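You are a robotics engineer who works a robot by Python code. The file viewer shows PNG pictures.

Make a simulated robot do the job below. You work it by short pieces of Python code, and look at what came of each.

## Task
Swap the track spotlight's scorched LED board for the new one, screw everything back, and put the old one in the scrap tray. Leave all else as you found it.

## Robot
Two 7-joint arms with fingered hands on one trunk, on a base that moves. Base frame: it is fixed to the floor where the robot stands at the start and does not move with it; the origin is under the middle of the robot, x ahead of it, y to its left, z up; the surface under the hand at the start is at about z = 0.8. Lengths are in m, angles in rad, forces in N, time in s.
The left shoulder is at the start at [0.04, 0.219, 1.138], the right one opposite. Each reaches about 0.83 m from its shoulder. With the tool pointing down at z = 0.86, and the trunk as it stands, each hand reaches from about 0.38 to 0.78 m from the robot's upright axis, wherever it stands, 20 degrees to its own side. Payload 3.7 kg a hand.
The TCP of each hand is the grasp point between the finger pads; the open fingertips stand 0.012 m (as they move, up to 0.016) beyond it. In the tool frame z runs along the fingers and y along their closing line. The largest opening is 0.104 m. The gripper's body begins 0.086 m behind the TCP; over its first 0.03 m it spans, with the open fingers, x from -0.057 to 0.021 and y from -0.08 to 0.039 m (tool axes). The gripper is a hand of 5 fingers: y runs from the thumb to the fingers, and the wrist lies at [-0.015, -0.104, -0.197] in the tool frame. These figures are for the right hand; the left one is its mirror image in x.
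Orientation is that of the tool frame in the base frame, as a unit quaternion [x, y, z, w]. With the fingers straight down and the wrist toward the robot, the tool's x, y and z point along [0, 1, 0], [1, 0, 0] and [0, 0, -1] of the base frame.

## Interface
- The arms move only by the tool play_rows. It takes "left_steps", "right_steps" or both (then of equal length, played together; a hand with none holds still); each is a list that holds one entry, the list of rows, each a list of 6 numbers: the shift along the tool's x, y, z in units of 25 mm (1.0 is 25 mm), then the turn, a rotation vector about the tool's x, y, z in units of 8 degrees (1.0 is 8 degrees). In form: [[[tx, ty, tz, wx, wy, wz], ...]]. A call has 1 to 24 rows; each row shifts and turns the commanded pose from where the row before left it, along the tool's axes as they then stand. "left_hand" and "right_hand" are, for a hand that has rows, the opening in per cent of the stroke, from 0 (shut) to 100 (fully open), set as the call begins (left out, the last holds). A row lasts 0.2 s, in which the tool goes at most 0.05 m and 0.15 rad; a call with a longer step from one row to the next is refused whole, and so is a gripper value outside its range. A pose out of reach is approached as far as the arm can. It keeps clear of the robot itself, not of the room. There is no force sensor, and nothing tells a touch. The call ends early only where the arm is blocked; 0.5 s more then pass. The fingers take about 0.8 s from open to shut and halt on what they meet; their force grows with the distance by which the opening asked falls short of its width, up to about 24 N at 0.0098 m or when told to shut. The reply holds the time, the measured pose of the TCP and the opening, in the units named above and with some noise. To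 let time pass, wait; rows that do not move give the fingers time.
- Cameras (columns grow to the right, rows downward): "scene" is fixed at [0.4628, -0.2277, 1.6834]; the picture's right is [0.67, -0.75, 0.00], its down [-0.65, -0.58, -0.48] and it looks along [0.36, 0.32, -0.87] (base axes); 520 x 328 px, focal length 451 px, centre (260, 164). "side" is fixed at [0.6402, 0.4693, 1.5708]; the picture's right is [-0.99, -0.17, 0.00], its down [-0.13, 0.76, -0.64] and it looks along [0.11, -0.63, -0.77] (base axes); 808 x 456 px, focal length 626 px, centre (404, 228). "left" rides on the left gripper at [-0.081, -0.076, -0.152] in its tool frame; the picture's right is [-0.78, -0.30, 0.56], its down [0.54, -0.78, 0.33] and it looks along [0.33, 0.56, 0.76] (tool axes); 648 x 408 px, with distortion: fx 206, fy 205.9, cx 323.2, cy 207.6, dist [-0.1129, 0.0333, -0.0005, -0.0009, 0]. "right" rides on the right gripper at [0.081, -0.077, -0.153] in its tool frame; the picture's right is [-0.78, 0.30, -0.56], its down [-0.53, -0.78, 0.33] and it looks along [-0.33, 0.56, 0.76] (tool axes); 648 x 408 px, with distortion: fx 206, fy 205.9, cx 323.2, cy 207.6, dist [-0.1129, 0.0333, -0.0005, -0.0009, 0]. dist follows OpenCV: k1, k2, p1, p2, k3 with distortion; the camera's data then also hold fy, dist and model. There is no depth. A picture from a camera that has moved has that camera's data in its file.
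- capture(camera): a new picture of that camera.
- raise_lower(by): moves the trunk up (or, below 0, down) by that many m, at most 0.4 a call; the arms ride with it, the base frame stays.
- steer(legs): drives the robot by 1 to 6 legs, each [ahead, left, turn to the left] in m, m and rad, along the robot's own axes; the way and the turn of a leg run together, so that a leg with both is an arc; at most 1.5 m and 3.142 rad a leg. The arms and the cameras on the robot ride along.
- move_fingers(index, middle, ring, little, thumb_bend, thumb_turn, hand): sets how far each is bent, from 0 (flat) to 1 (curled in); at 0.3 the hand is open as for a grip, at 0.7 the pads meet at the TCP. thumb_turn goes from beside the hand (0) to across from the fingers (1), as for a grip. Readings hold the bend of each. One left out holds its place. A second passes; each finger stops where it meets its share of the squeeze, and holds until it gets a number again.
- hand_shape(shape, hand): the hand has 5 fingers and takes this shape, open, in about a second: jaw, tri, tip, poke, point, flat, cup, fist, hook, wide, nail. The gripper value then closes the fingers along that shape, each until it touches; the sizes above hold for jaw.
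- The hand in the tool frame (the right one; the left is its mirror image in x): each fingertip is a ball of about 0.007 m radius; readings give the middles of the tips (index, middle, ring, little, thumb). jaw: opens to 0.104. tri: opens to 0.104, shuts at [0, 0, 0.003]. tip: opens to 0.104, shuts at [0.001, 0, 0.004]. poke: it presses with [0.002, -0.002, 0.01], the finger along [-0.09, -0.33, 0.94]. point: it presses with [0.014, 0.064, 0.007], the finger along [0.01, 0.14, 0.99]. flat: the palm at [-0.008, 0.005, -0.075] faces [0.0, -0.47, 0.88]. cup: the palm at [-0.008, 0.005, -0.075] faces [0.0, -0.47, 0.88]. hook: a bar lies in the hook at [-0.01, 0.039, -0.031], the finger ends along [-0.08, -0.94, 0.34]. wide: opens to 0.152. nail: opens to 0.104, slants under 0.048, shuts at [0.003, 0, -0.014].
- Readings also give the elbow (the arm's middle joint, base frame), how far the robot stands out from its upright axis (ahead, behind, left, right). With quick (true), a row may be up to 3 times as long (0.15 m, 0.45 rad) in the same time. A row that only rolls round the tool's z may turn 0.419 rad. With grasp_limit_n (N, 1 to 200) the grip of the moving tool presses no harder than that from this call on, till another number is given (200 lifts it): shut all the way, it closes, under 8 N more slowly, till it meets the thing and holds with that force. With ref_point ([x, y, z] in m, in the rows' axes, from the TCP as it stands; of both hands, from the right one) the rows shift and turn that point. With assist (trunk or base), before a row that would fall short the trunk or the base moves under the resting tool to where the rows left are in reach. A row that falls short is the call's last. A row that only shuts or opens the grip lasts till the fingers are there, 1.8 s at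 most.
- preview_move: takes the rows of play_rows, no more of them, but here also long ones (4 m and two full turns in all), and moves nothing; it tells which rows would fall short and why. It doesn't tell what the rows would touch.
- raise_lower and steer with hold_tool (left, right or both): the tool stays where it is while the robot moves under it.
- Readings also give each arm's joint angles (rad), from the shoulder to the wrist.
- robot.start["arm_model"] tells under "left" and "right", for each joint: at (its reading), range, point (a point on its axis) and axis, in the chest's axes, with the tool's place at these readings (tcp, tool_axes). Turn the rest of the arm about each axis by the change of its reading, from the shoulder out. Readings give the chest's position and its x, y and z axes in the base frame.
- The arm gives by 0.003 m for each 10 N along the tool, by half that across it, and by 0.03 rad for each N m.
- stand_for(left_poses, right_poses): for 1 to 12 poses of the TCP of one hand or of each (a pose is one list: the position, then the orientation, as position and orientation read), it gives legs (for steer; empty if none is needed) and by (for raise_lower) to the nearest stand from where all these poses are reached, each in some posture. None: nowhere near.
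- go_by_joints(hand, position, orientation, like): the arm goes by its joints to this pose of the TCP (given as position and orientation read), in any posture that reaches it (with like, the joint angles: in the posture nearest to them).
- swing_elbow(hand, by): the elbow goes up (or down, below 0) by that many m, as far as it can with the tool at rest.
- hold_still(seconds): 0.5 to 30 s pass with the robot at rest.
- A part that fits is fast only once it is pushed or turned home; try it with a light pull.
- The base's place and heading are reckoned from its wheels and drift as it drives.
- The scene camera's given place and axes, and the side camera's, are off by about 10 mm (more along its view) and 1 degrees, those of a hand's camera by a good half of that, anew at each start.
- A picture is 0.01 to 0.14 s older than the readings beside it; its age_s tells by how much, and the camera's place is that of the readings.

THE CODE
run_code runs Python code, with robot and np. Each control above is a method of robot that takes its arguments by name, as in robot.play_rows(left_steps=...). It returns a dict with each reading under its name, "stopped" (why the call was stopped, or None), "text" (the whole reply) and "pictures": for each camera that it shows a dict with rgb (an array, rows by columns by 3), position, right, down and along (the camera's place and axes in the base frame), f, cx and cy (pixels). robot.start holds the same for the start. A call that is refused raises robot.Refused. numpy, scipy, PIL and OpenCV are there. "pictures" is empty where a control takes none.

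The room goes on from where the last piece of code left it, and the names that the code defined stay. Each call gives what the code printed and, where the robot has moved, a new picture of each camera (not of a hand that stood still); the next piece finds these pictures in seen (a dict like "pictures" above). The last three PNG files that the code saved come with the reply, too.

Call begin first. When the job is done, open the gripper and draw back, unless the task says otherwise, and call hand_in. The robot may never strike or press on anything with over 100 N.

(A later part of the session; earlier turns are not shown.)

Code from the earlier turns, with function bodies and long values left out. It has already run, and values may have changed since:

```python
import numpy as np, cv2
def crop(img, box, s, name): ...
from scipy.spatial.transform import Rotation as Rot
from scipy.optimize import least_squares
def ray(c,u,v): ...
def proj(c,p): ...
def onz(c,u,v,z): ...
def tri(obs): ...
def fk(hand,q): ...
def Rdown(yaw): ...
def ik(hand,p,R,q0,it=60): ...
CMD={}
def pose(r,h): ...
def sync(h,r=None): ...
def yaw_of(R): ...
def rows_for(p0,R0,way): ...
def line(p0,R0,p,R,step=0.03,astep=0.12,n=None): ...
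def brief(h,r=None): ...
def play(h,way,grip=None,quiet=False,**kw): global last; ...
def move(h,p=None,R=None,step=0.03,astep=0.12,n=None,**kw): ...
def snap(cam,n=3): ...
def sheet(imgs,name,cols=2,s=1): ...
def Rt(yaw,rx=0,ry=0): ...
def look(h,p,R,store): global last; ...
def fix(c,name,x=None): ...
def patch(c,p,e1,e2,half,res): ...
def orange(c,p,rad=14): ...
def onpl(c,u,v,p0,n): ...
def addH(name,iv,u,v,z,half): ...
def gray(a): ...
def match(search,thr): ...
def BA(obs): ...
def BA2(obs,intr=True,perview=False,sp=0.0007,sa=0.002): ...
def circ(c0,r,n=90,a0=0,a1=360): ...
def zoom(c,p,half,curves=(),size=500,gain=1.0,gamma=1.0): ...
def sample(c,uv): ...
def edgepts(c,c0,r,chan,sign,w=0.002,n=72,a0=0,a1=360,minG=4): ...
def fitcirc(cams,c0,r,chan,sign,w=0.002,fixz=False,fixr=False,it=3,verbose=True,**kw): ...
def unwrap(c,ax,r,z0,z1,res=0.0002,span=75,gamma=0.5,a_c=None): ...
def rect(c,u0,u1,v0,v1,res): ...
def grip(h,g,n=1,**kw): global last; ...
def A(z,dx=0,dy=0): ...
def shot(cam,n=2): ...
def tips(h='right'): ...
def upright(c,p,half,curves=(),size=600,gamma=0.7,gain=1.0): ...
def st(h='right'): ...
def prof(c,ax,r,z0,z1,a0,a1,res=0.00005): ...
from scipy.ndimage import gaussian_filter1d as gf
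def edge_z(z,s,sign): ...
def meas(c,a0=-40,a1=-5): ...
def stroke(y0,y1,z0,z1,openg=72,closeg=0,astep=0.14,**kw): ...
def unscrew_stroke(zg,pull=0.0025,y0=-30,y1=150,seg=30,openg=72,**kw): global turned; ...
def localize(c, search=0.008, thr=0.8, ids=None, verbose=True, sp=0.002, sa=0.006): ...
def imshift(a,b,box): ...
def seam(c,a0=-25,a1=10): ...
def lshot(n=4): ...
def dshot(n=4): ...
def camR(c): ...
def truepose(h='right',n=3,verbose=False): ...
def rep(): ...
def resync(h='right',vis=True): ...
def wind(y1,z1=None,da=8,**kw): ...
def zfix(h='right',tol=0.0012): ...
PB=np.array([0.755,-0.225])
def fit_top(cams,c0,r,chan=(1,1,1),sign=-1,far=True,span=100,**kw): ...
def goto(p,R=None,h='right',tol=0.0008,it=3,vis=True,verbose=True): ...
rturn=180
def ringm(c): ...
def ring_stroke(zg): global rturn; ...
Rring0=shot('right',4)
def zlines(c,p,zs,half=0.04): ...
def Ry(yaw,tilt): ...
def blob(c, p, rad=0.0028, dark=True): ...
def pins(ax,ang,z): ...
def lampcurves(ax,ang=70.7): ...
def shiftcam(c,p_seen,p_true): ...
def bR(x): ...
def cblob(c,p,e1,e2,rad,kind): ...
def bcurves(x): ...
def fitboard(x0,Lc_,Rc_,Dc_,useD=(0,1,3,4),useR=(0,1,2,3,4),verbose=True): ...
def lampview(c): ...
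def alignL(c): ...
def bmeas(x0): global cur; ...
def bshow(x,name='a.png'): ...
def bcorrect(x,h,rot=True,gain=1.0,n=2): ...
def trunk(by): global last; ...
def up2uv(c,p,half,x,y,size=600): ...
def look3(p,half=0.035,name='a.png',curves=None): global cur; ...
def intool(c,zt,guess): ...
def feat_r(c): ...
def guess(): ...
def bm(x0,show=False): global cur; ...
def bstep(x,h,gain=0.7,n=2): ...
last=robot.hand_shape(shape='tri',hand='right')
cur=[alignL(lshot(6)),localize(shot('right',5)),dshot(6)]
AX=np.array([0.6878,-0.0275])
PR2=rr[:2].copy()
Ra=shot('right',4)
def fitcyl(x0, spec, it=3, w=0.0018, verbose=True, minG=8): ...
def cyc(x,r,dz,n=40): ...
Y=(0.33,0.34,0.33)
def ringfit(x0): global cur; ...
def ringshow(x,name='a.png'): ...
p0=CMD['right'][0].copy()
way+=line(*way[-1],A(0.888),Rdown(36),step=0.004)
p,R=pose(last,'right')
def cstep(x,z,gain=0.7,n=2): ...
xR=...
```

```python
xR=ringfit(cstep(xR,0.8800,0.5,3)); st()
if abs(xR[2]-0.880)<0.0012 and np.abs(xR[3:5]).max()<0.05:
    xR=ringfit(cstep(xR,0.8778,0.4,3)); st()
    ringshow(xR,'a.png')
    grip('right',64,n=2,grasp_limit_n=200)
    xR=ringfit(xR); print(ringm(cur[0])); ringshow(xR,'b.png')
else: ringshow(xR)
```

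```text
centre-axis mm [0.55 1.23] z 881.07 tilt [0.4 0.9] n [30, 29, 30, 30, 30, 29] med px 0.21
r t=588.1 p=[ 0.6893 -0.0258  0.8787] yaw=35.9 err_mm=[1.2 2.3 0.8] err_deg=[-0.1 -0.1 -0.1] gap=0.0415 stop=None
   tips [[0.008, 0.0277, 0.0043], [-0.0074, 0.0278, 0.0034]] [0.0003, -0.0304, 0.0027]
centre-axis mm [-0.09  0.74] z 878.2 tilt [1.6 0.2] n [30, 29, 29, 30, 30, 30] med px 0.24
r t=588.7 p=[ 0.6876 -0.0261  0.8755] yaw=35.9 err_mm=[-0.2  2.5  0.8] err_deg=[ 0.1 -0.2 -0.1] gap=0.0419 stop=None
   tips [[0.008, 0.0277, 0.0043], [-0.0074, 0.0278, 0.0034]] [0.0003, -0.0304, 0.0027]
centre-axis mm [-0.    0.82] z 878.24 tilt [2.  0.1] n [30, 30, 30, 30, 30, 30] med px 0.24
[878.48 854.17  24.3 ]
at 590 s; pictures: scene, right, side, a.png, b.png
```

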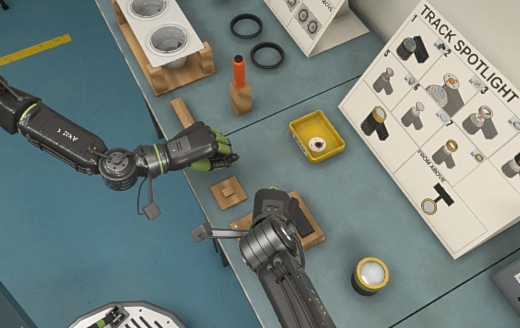

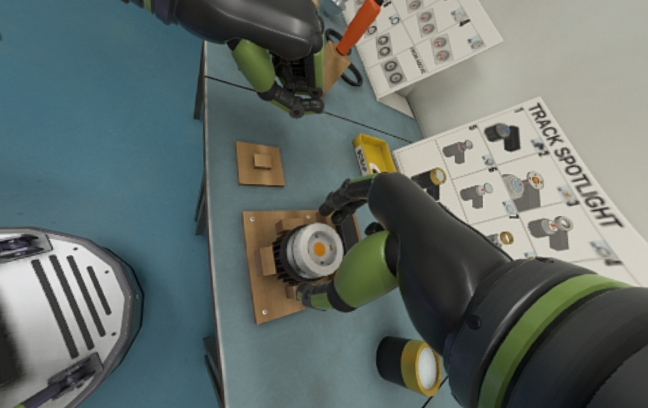

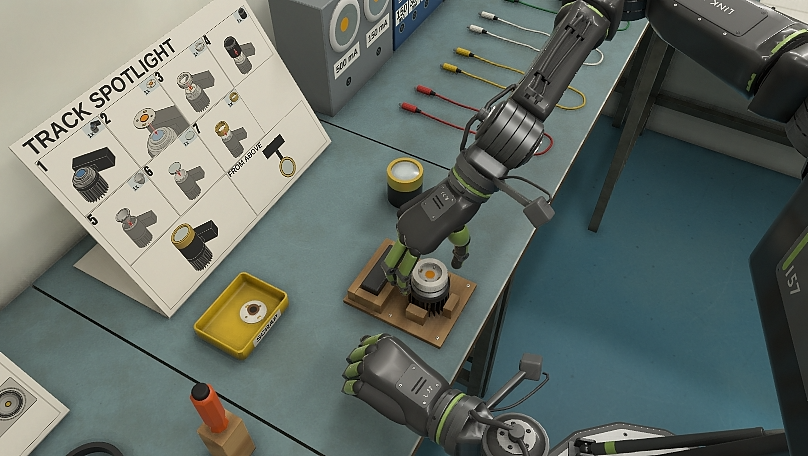

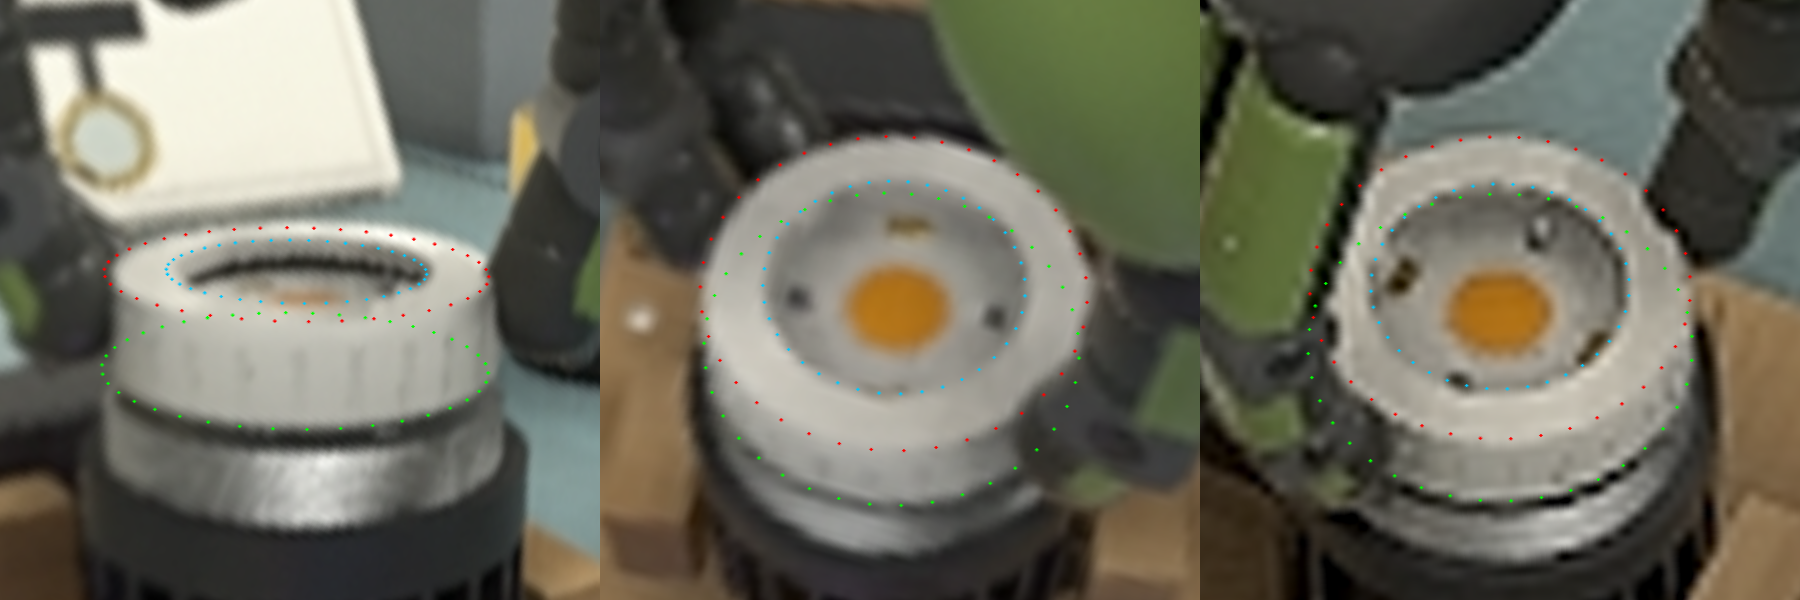

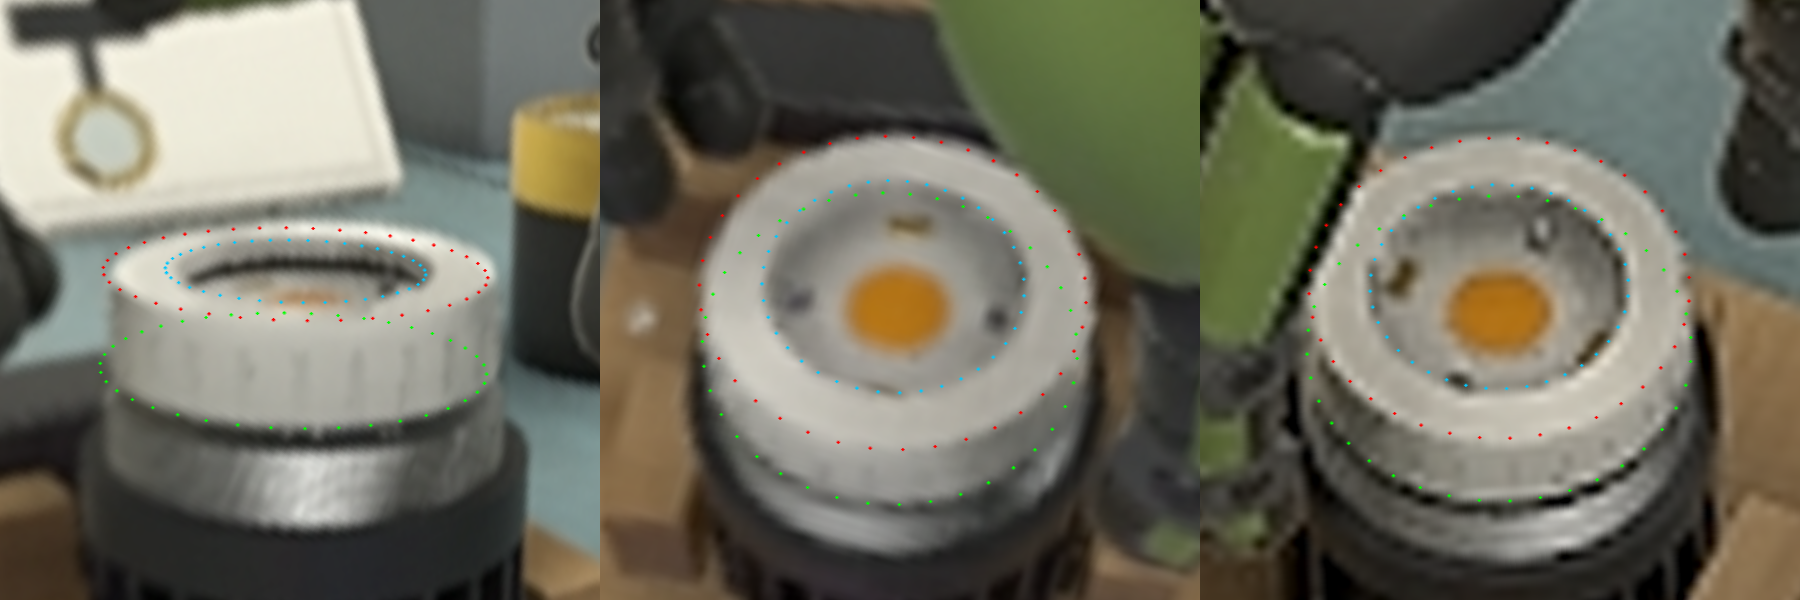

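```python
AX=np.array([0.6878,-0.0270])
goto(A(0.8745),36,it=2,tol=0.001)
def load():
    t=np.array(last['right_fingertips']); p,R=pose(last,'right')
    ye=np.degrees(Rot.from_matrix(R@CMD['right'][1].T).as_rotvec()[2])
    return round((t[4,0]-(t[0,0]+t[1,0])/2)*1000,1), round(ye,1), round((p[2]-CMD['right'][0][2])*1000,1)
def screw_stroke(zg,force,pitch,openg,measure,press=0.0008,seg=45,y0=150,y1=-30,stop=3.0):
    global rturn
    grip('right',openg,grasp_limit_n=200); wind(60,zg); zfix(); wind(y0,zg)
    grip('right',0,n=3,grasp_limit_n=force); l0=load(); log=[('grip',l0)]; y=y0; hit=False
    while y>y1:
        y-=seg; rturn+=seg
        ok=wind(y,zg-press-pitch*(y0-y)/360); l=load(); log.append((rturn,l))
        if not ok or l[0]-l0[0]>stop or l[1]-l0[1]>0.9: hit=True; break
        if y==60: cm=lshot(); print('  mid',measure(cm))
    print([(a,tuple(float(v) for v in b)) for a,b in log]); st()
    return hit
rturn=0; ims=[]
for k in range(2):
    hit=screw_stroke(0.8742-0.0005*k,12,0.001,64,ringm)
    La=lshot(); print(rturn,ringm(La)); ims.append(upright(La,A(0.868),0.045,gamma=1.0))
    if hit: break
sheet(ims,'a.png')
```

```text
goto err [-0.6  0.9  1.4] [-0.04 -0.08 -0.07]
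  goto err [-0.   2.1  0.1] [ 0.01  0.03 -0.06]
  mid [878.1  854.44  23.66]
[('grip', (0.2, 0.2, -0.4)), (45, (0.1, -0.3, -0.4)), (90, (1.0, -0.0, 1.1)), (135, (0.2, -0.0, 0.3)), (180, (1.6, -0.2, 0.3))]
r t=604.6 p=[ 0.689  -0.0279  0.8732] yaw=-30.2 err_mm=[ 1.2 -0.9  0.3] err_deg=[-0.1 -0.5 -0.2] gap=0.0399 stop=None
   tips [[0.0081, 0.0266, 0.0037], [-0.009, 0.0261, 0.0036]] [0.0012, -0.0305, 0.0034]
180 [874.88 853.79  21.09]
  mid [876.82 853.61  23.22]
[('grip', (-0.6, -0.1, 0.4)), (225, (-1.2, -0.1, 1.9)), (270, (-0.2, -0.1, -0.6)), (315, (0.5, -0.1, 1.9)), (360, (0.0, -0.2, 1.3))]
r t=620.9 p=[ 0.6895 -0.0265  0.8737] yaw=-30.2 err_mm=[1.7 0.5 1.3] err_deg=[ 0.1 -0.5 -0.2] gap=0.0386 stop=None
   tips [[0.0088, 0.0266, 0.0045], [-0.0088, 0.0275, 0.0035]] [0.0, -0.0302, 0.002]
360 [874.38 853.71  20.67]
at 621 s; pictures: scene, right, side, a.png
```

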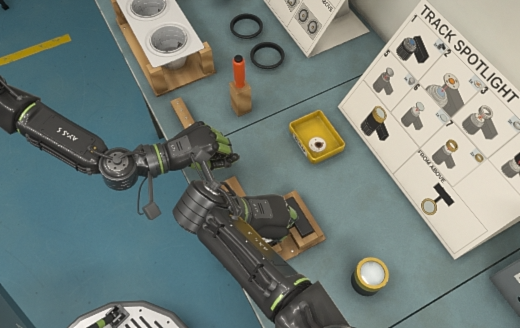

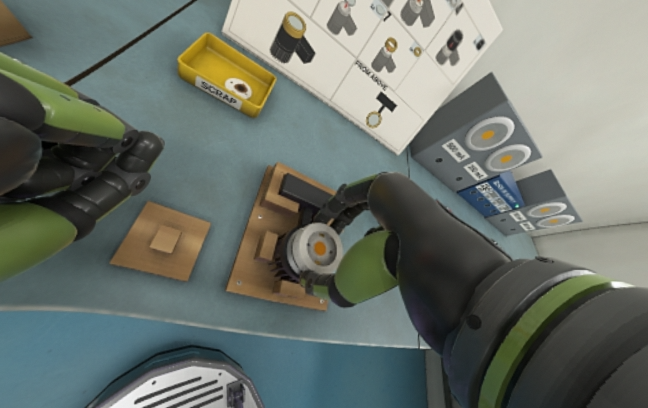

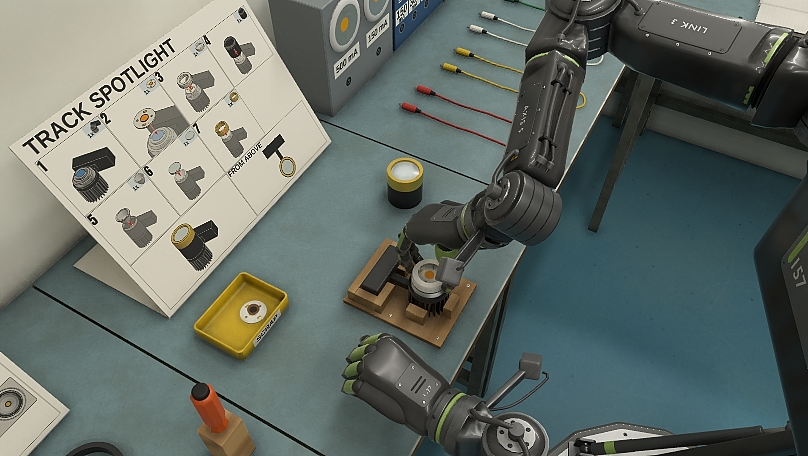

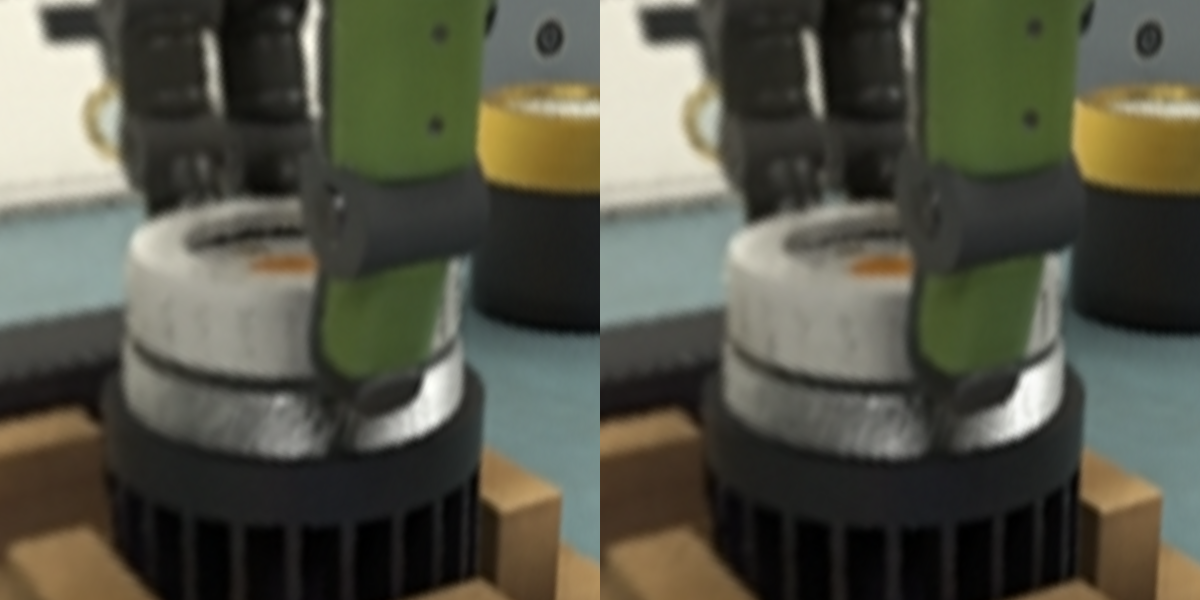

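```python
ims=[]
for k in range(3):
    hit=screw_stroke(0.8732-0.0005*k,12,0.001,64,ringm)
    La=lshot(); ims.append(upright(La,A(0.868),0.045,gamma=1.0))
    if hit: break
sheet(ims,'a.png',cols=3)
```

```text
mid [877.23 854.18  23.04]
[('grip', (-0.0, -0.2, 0.8)), (405, (-1.6, -0.3, 1.1)), (450, (-1.2, -0.0, 1.9)), (495, (0.5, 0.1, 1.5)), (540, (0.5, 0.0, 1.6))]
r t=636.9 p=[ 0.6892 -0.0265  0.8735] yaw=-30.0 err_mm=[1.4 0.5 1.6] err_deg=[ 0.4 -0.3  0. ] gap=0.0404 stop=None
   tips [[0.0091, 0.0271, 0.0037], [-0.0092, 0.0269, 0.0034]] [0.0005, -0.03, 0.0033]
  mid [876.36 853.81  22.54]
[('grip', (0.5, 0.0, 1.8)), (585, (1.0, 0.1, 2.2)), (630, (-0.8, -0.0, 1.3)), (675, (-0.8, 0.1, 1.6)), (720, (1.6, 0.1, 1.3))]
r t=653.6 p=[ 0.6876 -0.0266  0.8727] yaw=-29.9 err_mm=[-0.2  0.4  1.3] err_deg=[ 0.  -0.5  0.1] gap=0.0406 stop=None
   tips [[0.0091, 0.0273, 0.0039], [-0.009, 0.0266, 0.0044]] [0.0017, -0.03, 0.0039]
zfix 1.8
  mid [876.18 854.23  21.94]
[('grip', (0.3, -0.1, -0.2)), (765, (0.5, -0.1, 1.4)), (810, (0.5, 0.2, 1.7)), (855, (1.1, -0.2, 1.1)), (900, (0.8, -0.3, 1.5))]
r t=669.7 p=[ 0.6887 -0.0277  0.8724] yaw=-30.3 err_mm=[ 0.9 -0.7  1.5] err_deg=[ 0.  -0.3 -0.3] gap=0.0386 stop=None
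   tips [[0.0087, 0.0256, 0.0042], [-0.0095, 0.0257, 0.0038]] [0.0004, -0.0309, 0.0033]
at 670 s; pictures: scene, side, a.png
```

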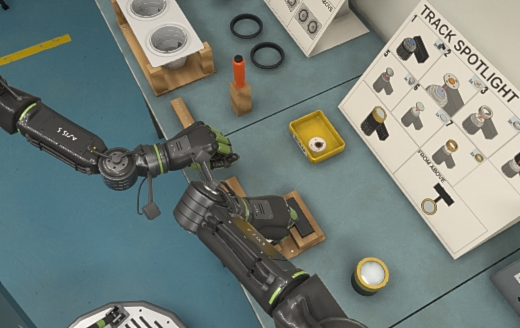

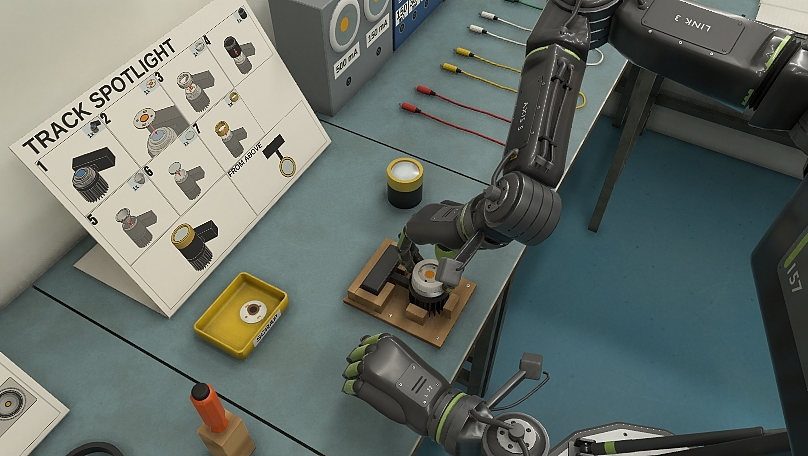

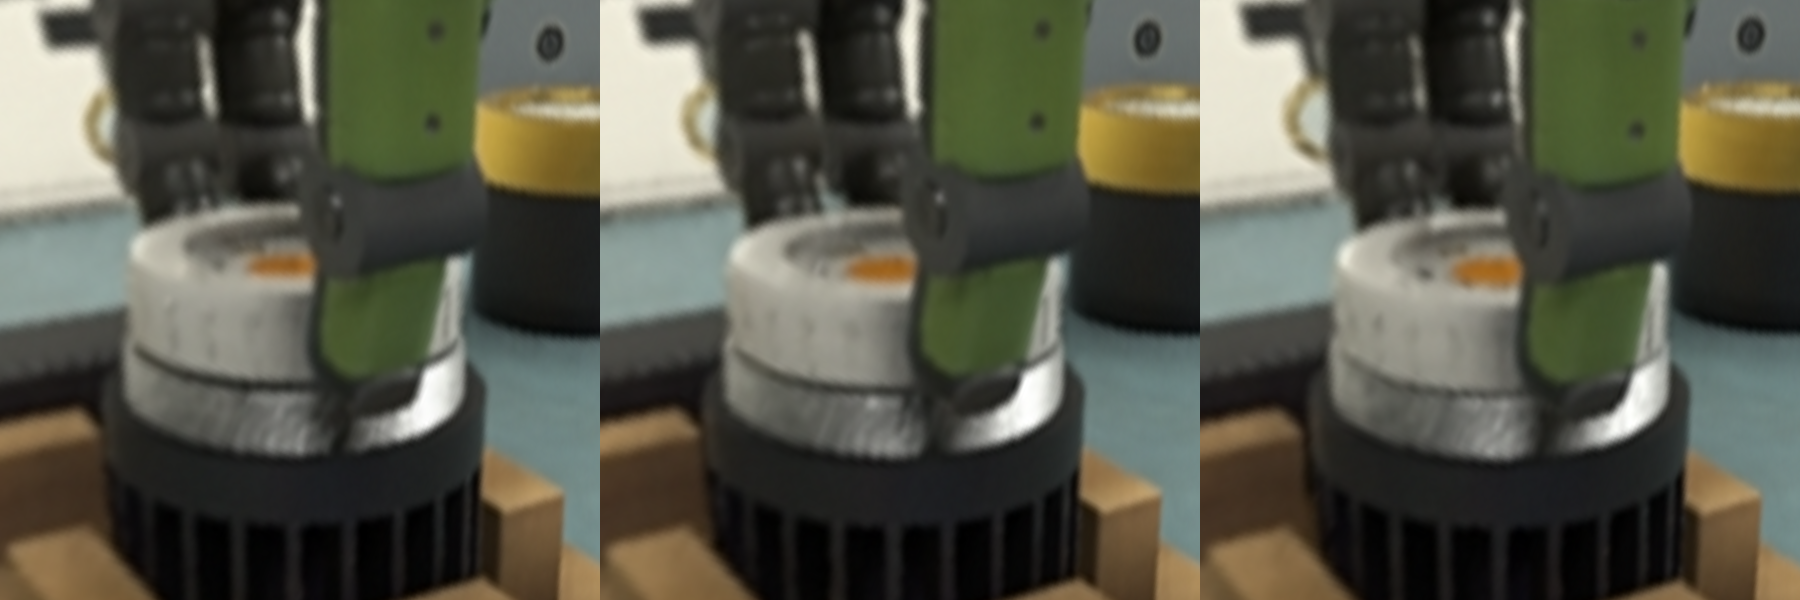

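```python
def knurl(c,a0=-25,a1=30):
    d=c['position'][:2]-AX; ac=np.arctan2(d[1],d[0]); a=ac+np.radians(np.arange(a0,a1,0.25)); z=np.arange(0.8655,0.8712,0.0002)
    A_,Z=np.meshgrid(a,z); pts=np.stack([AX[0]+0.0245*np.cos(A_),AX[1]+0.0245*np.sin(A_),Z],-1)
    s=sample(c,proj(c,pts.reshape(-1,3)).reshape(*A_.shape,2)).mean(2).mean(0); s=s-gf(s,25)
    F=(s*np.hanning(len(s))*np.exp(1j*24*a)).sum()/len(s); return round(float(np.degrees(np.angle(F))/24%15),1), round(float(abs(F)),2)
def fine_stroke(zg,force,openg,measure,y0=150,y1=-30,seg=20,press=0.0004,stop=2.8,extra=None):
    global rturn
    grip('right',openg,grasp_limit_n=200); wind(60,zg); zfix(); wind(y0,zg)
    grip('right',0,n=3,grasp_limit_n=force); l0=load(); y=y0; print('grip',l0)
    while y-seg>=y1:
        y-=seg; rturn+=seg
        ok=wind(y,zg-press-0.001*(y0-y)/360); l=load(); s=''
        if -5<=y<=80: c=alignL(lshot(3)); s=f'{measure(c)} {extra(c) if extra else ""}'
        print(rturn,y,tuple(float(v) for v in l),s)
        if not ok or l[0]-l0[0]>stop or l[1]-l0[1]>0.9 or l[2]>4: st(); return True
    st(); return False
hit=fine_stroke(0.8714,12,64,ringm,extra=knurl)
La=lshot(); sheet([upright(La,A(0.868),0.045,gamma=1.0)],'a.png',cols=1)
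```

```text
grip (np.float64(-0.5), np.float64(-0.1), np.float64(0.0))
920 130 (-1.0, -0.0, -0.2) 
940 110 (0.7, -0.1, -0.5) 
960 90 (0.3, -0.1, 0.9) 
980 70 (-0.8, 0.3, 0.9) [875.95 854.21  21.73] (3.2, 1.01)
1000 50 (-0.5, 0.0, 0.8) [875.72 854.24  21.47] (12.7, 1.03)
1020 30 (-1.6, 0.2, -0.7) [875.61 854.26  21.35] (9.8, 1.05)
1040 10 (0.4, -0.1, -0.6) [875.67 854.33  21.34] (2.6, 1.03)
1060 -10 (0.2, 0.0, -0.7) 
1080 -30 (-3.8, 0.3, 0.4) 
r t=687.9 p=[ 0.6894 -0.025   0.8709] yaw=-29.7 err_mm=[1.6 2.  0.4] err_deg=[ 0.  -0.8  0.3] gap=0.0402 stop=None
   tips [[0.0086, 0.0264, 0.0042], [-0.0084, 0.0274, 0.0043]] [-0.0037, -0.0294, 0.0021]
at 688 s; pictures: scene, side, a.png
```

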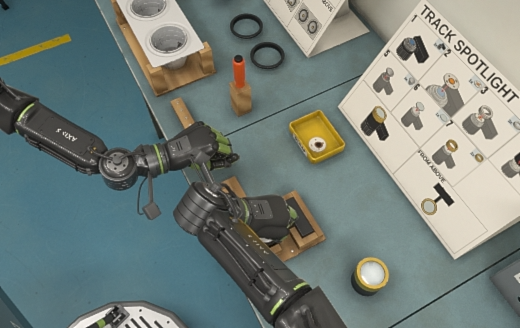

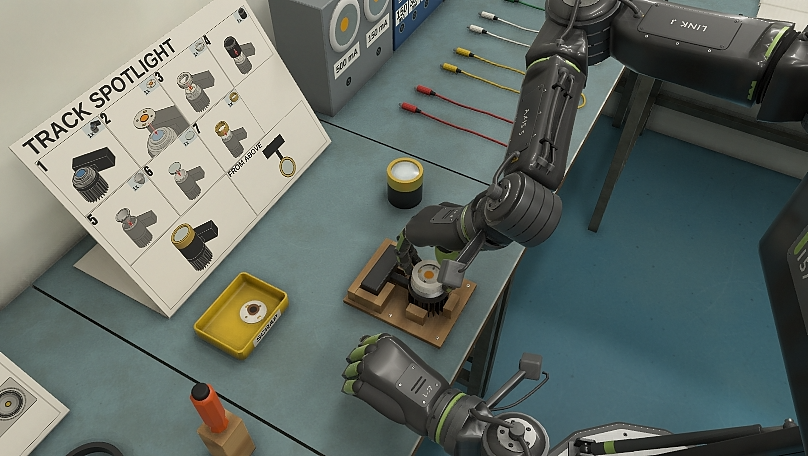

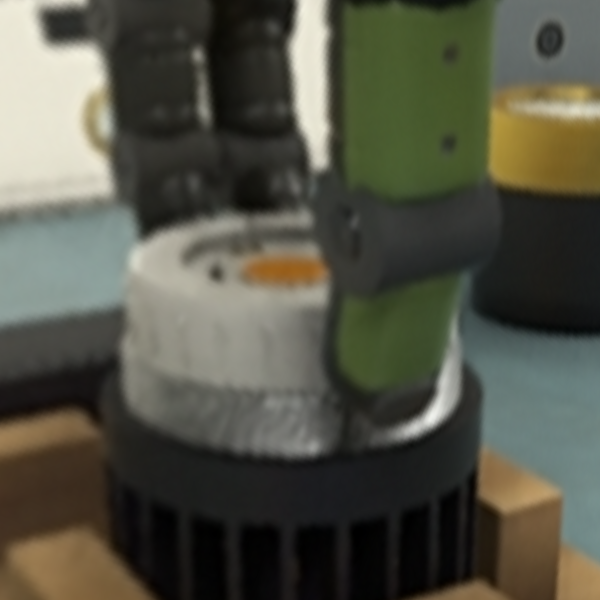

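```python
import inspect
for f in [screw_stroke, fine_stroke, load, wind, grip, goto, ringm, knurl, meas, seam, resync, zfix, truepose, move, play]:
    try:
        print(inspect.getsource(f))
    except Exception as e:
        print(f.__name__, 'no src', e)
print(brief() if 'brief' in globals() else None)
print(load())
```

```text
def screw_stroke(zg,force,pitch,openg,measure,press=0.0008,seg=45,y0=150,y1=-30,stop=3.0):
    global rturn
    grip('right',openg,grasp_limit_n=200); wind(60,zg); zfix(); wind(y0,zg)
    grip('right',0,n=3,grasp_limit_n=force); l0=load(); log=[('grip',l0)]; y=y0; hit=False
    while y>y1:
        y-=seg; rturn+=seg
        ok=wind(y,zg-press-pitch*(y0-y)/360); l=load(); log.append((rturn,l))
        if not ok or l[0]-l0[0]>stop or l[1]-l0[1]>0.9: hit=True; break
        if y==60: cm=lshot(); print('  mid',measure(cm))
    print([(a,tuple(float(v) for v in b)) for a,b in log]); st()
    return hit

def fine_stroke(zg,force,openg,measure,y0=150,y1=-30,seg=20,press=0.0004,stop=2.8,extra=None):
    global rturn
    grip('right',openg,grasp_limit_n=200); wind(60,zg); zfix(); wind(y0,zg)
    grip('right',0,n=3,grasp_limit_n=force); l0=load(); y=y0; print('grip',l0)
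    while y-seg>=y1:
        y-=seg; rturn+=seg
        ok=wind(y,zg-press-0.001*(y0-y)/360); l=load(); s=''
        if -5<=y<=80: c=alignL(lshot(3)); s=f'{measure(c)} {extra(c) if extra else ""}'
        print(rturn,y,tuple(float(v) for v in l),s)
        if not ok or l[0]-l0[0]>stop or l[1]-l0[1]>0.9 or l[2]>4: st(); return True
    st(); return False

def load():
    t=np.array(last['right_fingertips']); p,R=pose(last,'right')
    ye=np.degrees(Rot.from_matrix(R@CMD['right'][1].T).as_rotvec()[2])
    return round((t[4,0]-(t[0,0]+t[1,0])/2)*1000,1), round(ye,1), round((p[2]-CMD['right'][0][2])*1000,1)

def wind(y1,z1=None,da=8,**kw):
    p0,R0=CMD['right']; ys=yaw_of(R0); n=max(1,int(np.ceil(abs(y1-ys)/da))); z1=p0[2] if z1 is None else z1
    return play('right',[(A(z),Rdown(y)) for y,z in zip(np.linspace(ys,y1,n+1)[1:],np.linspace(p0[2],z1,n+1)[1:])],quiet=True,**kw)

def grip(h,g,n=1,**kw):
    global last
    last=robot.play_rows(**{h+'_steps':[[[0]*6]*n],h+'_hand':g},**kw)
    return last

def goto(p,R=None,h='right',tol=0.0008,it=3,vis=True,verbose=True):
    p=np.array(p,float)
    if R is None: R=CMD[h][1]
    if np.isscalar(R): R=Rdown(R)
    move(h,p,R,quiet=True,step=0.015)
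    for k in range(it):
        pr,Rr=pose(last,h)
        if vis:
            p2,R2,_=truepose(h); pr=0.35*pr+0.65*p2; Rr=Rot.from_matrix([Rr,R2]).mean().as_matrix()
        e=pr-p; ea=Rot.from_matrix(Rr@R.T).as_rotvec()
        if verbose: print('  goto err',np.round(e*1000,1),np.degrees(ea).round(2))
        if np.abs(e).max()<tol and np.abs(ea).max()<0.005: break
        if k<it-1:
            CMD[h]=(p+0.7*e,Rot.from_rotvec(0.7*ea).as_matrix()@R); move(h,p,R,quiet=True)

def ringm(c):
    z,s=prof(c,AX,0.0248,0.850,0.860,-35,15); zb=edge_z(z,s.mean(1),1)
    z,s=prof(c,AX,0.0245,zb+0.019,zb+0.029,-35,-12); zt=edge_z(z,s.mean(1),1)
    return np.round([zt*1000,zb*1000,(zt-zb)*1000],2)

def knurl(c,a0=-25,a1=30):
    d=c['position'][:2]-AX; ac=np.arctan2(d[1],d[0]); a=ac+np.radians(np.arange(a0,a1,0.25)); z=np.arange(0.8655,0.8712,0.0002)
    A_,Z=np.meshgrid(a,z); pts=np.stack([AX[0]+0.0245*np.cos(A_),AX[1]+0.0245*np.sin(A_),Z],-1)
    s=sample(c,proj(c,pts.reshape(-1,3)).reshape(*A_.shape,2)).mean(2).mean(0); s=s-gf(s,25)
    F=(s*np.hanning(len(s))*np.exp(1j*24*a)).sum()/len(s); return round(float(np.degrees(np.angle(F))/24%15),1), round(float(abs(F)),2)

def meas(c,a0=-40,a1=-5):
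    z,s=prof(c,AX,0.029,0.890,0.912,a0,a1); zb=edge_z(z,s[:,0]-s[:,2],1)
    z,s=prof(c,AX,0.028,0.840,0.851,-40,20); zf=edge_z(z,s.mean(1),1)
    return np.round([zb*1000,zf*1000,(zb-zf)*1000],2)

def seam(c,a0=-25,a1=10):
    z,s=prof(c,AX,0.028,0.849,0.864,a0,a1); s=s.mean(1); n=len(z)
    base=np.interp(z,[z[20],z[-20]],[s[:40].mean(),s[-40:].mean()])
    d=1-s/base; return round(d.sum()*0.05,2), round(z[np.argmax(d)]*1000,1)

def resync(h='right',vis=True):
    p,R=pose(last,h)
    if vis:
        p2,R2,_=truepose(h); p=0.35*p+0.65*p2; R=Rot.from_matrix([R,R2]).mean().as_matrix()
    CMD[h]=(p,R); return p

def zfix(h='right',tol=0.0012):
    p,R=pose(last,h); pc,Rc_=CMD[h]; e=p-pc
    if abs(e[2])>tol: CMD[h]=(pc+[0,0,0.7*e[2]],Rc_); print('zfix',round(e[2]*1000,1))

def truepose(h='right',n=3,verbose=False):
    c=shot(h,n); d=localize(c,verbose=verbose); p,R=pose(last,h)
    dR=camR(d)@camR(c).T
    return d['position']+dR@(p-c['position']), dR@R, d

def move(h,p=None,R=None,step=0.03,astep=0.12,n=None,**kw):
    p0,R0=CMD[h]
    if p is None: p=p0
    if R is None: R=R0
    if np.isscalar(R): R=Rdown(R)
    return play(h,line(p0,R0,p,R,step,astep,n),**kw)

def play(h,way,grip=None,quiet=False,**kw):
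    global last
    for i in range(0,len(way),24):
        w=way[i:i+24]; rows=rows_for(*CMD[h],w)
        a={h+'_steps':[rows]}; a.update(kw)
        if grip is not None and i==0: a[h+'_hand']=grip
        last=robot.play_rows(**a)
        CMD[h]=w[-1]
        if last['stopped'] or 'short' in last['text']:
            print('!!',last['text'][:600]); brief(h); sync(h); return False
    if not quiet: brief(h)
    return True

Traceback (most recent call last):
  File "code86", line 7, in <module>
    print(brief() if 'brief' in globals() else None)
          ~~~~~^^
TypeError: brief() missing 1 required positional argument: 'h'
at 688 s; pictures: none, as the robot has not moved
```

```python
brief('right'); print(load())
zg=0.871
grip('right',64,grasp_limit_n=200); wind(30,zg); zfix(); wind(75,zg)
c=alignL(lshot(3)); print('open',ringm(c),knurl(c))
grip('right',0,n=3,grasp_limit_n=15); l0=load(); 
c=alignL(lshot(3)); print('grip',l0,ringm(c),knurl(c))
y=75
for k in range(4):
    y-=8; rturn+=8
    ok=wind(y,zg-0.0004); l=load(); c=alignL(lshot(3)); print(rturn,y,tuple(map(float,l)),ringm(c),knurl(c))
    if not ok or abs(l[0]-l0[0])>3.5 or l[1]-l0[1]>1.2: break
st()
```

```text
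r t=687.9 p=[ 0.6894 -0.025   0.8709] yaw=-29.7 err_mm=[1.6 2.  0.4] err_deg=[ 0.  -0.8  0.3] gap=0.0402 stop=None
(np.float64(-3.8), np.float64(0.3), np.float64(0.4))
open [875.46 854.13  21.32] (13.9, 1.14)
grip (np.float64(-0.4), np.float64(0.1), np.float64(1.1)) [875.8  854.24  21.57] (13.8, 1.02)
1088 67 (-2.8, 0.0, 1.0) [875.65 854.32  21.33] (14.1, 1.12)
1096 59 (-3.2, 0.4, 0.5) [875.76 854.3   21.45] (7.6, 0.98)
1104 51 (-2.8, 0.5, 2.1) [875.73 854.27  21.45] (4.4, 1.04)
1112 43 (7.6, 0.6, 2.4) [875.18 854.06  21.12] (4.9, 1.07)
r t=698.3 p=[ 0.6864 -0.0228  0.873 ] yaw=43.6 err_mm=[-1.4  4.2  2.4] err_deg=[ 0.1 -0.   0.6] gap=0.0396 stop=None
   tips [[0.009, 0.0241, 0.0029], [-0.0098, 0.0283, 0.0034]] [0.0072, -0.0261, 0.0023]
at 698 s; pictures: scene, right, side
```

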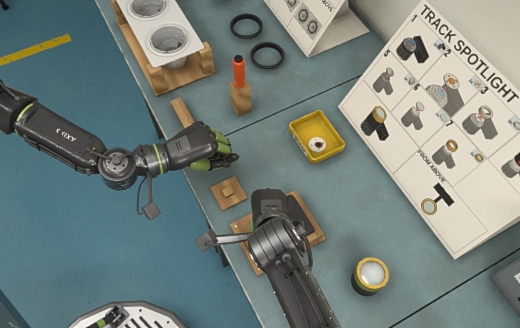

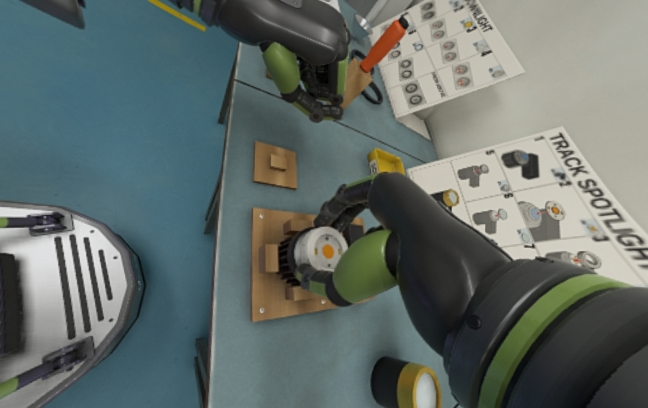

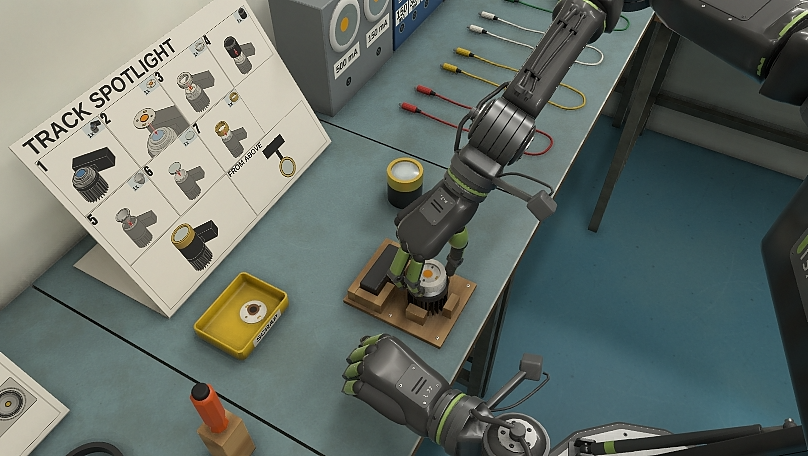

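```python
grip('right',64,n=2,grasp_limit_n=200); zfix(); wind(72,zg)
c=alignL(lshot(3)); print('open',ringm(c),knurl(c))
grip('right',0,n=3,grasp_limit_n=22); l0=load(); 
c=alignL(lshot(3)); print('grip',l0,ringm(c),knurl(c))
y=72
for k in range(5):
    y-=6
    ok=wind(y,zg-0.0004); l=load(); c=alignL(lshot(3)); print(y,tuple(map(float,l)),ringm(c),knurl(c))
    if not ok or abs(l[0]-l0[0])>7 or l[1]-l0[1]>1.5: break
st()
```

```text
zfix 1.9
open [875.19 854.05  21.14] (4.4, 1.25)
grip (np.float64(0.7), np.float64(-0.2), np.float64(-0.6)) [875.24 854.1   21.14] (4.0, 1.11)
66 (-4.0, 0.3, -0.8) [875.45 854.18  21.28] (4.4, 1.2)
60 (-4.6, 0.5, 0.3) [875.59 854.21  21.37] (4.1, 1.18)
54 (-5.9, 0.8, 1.1) [875.48 854.22  21.27] (4.1, 1.08)
48 (11.6, 0.8, 1.2) [875.01 853.93  21.08] (3.2, 1.16)
r t=706.7 p=[ 0.6857 -0.0182  0.8718] yaw=48.8 err_mm=[-2.1  8.8  1.2] err_deg=[0.6 0.  0.8] gap=0.034 stop=None
   tips [[0.0077, 0.0194, 0.0031], [-0.0088, 0.0255, 0.0039]] [0.0111, -0.0231, 0.0018]
at 707 s; pictures: scene, right, side
```

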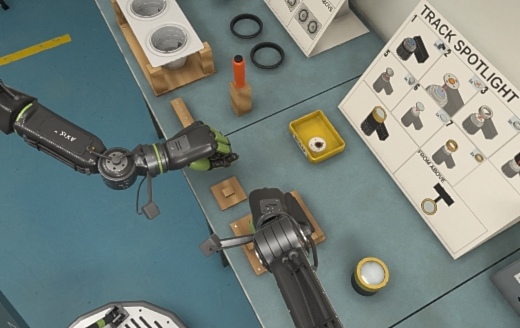

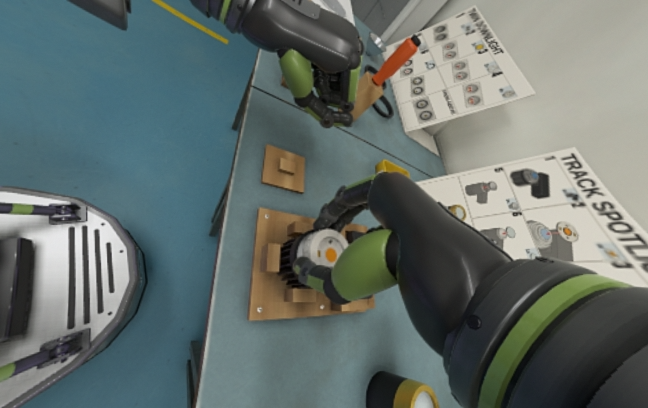

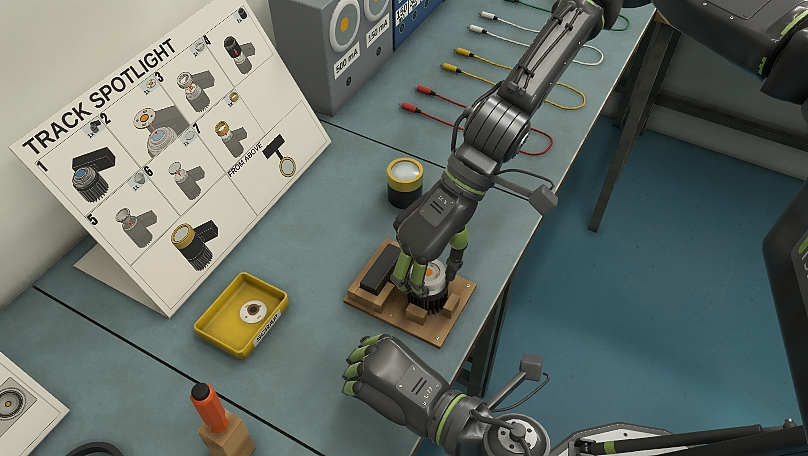

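```python
grip('right',70,n=3,grasp_limit_n=200); brief('right')
resync(); 
move('right',A(0.875),48,quiet=True)
move('right',A(0.94),40,step=0.015)
c=alignL(lshot(4)); print(ringm(c),knurl(c))
```

```text
r t=708.5 p=[ 0.6887 -0.0252  0.8704] yaw=47.8 err_mm=[ 0.9  1.8 -0.2] err_deg=[ 0.3  0.  -0.2] gap=0.0721 stop=None
r t=710.5 p=[ 0.6881 -0.0253  0.9395] yaw=39.9 err_mm=[ 0.3  1.7 -0.5] err_deg=[ 0.1 -0.2 -0.1] gap=0.0721 stop=None
[875.26 854.11  21.15] (4.5, 1.11)
at 710 s; pictures: scene, right, side
```

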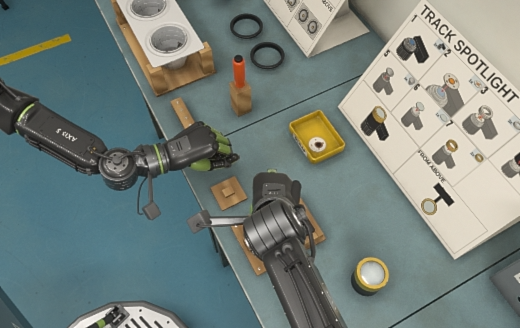

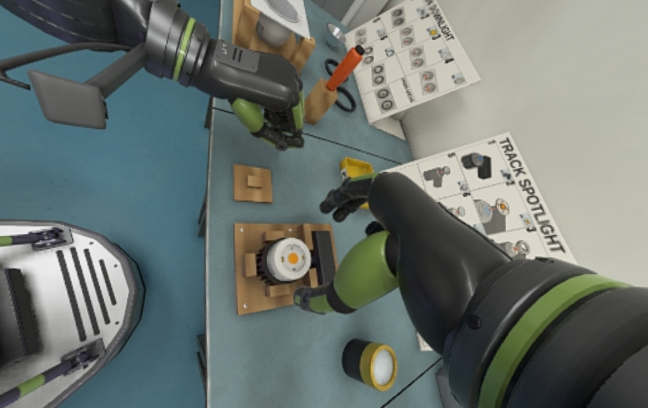

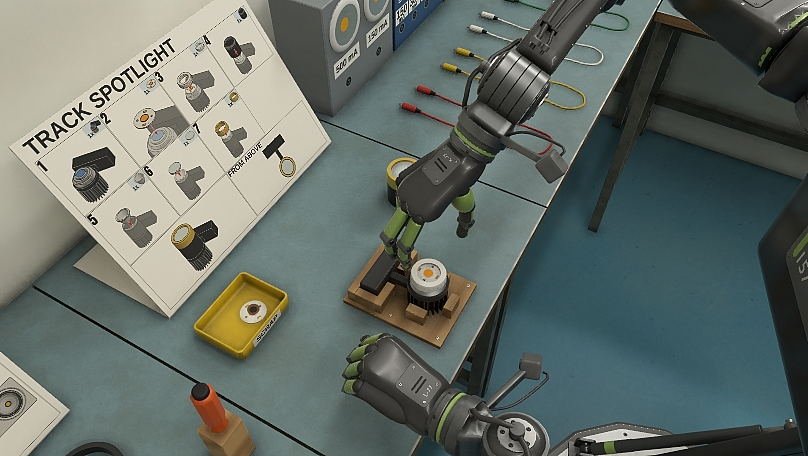

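```python
look3(A(0.865),0.04,'a.png',[circ(A(0.875),0.0245,40)])
x=fit_top(cur[1:],A(0.875),0.0243,fixz=True)
x=fit_top(cur,A(0.875),0.0243)
print(PB)
b=fitcirc(cur[1:2],[PB[0],PB[1],0.862],0.0222,[1,0,-1],1,w=0.004,fixz=True)
sheet([upright(c,[PB[0],PB[1],0.84],0.05,[circ(b[:3],b[3],40)]) for c in cur],'b.png',3)
```

```text
circle [689.91 -27.94 875.    23.88] n 102 med 0.19
circle [689.89 -27.92 875.05  23.88] n 151 med 0.2
[ 0.755 -0.225]
circle [ 0.7581 -0.2279  0.862   0.0219] n 74 med 0.37
at 710 s; pictures: a.png, b.png
```

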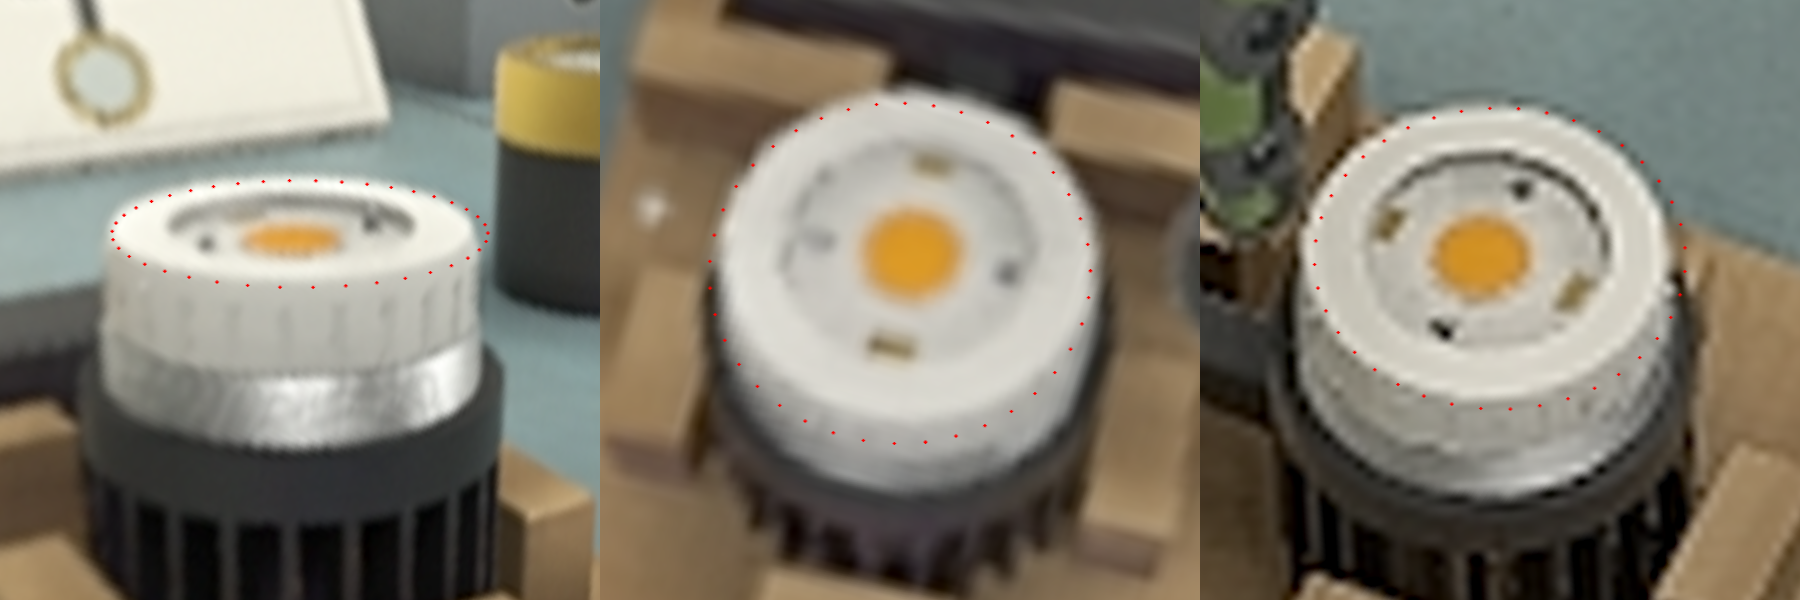

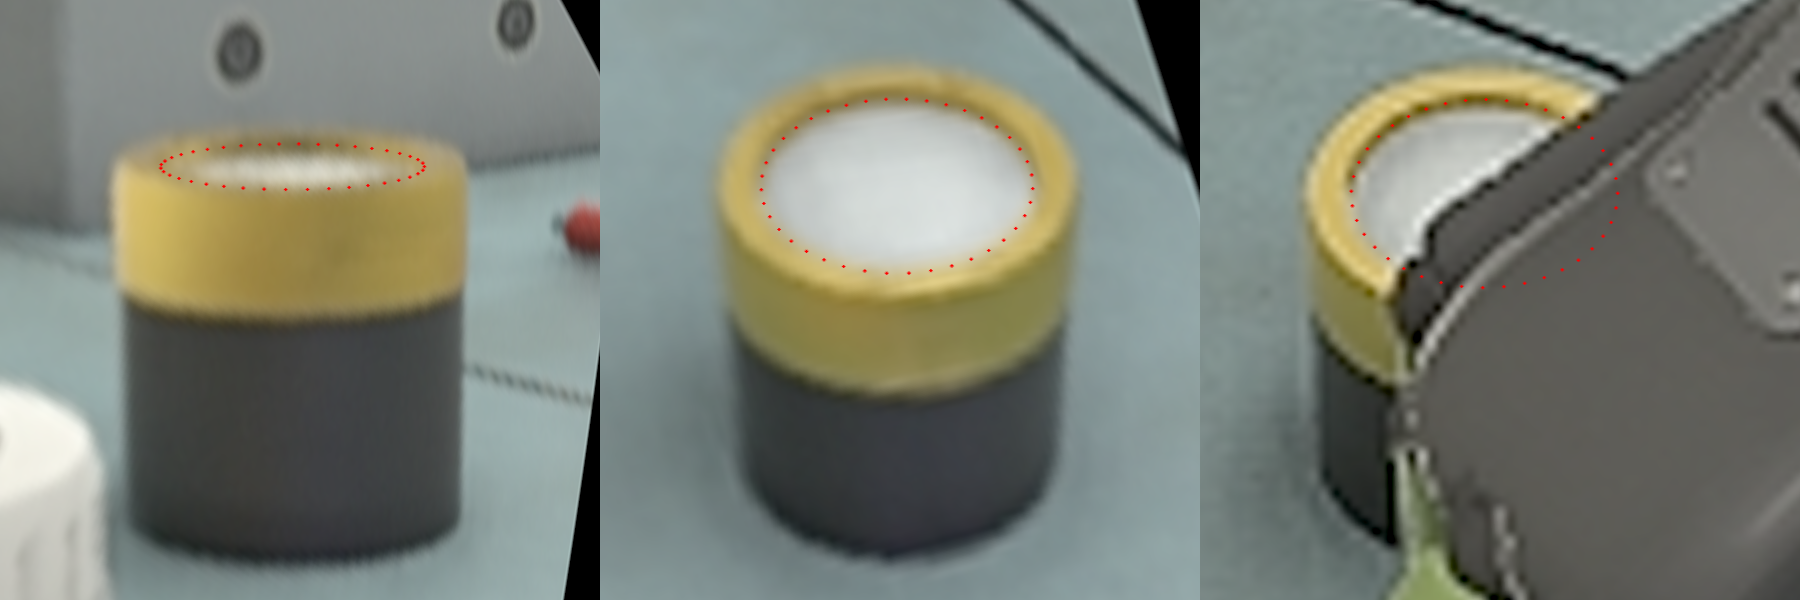

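```python
AXM=np.array([0.6899,-0.0279])
def AM(z): return np.r_[AXM,z]
def windm(y1,z1=None,da=8,**kw):
    p0,R0=CMD['right']; ys=yaw_of(R0); n=max(1,int(np.ceil(abs(y1-ys)/da))); z1=p0[2] if z1 is None else z1
    return play('right',[(AM(z),Rdown(y)) for y,z in zip(np.linspace(ys,y1,n+1)[1:],np.linspace(p0[2],z1,n+1)[1:])],quiet=True,**kw)
move('right',[0.758,-0.228,0.94],30,grip=85)
move('right',[0.758,-0.228,0.90],30,step=0.015)
cr=localize(shot('right',4),verbose=False); cl=lshot(4); cs=dshot(4)
b=fitcirc([cr],[0.758,-0.228,0.862],0.0222,[1,0,-1],1,w=0.003,fixz=True)
b2=fit_top([cr],[0.758,-0.228,0.862],0.0287,chan=(1,0,-1),sign=-1,fixz=True)
sheet([upright(c,[0.758,-0.228,0.85],0.06,[circ(b[:3],b[3],40),tips()[[0,1,4]]]) for c in [cl,cr,cs]],'b.png',3)
print(truepose()[0],pose(last,'right')[0])
s0=robot.start['pictures']['side']['rgb']; sheet([s0[220:360,330:490],cs['rgb'][220:360,330:490].astype(np.uint8)],'a.png',2,4)
```

```text
r t=712.5 p=[ 0.757  -0.2271  0.9396] yaw=30.2 err_mm=[-1.   0.9 -0.4] err_deg=[-0.  -0.3  0.2] gap=0.0862 stop=None
r t=714.1 p=[ 0.7571 -0.2267  0.9013] yaw=30.2 err_mm=[-0.9  1.3  1.3] err_deg=[-0.  -0.3  0.2] gap=0.0862 stop=None
circle [ 0.7582 -0.2282  0.862   0.0223] n 74 med 0.29
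circle [ 759.85 -228.75  862.     28.31] n 52 med 0.27
[ 0.7572 -0.2279  0.9013] [ 0.7571 -0.2267  0.9013]
at 714 s; pictures: scene, right, side, b.png, a.png
```

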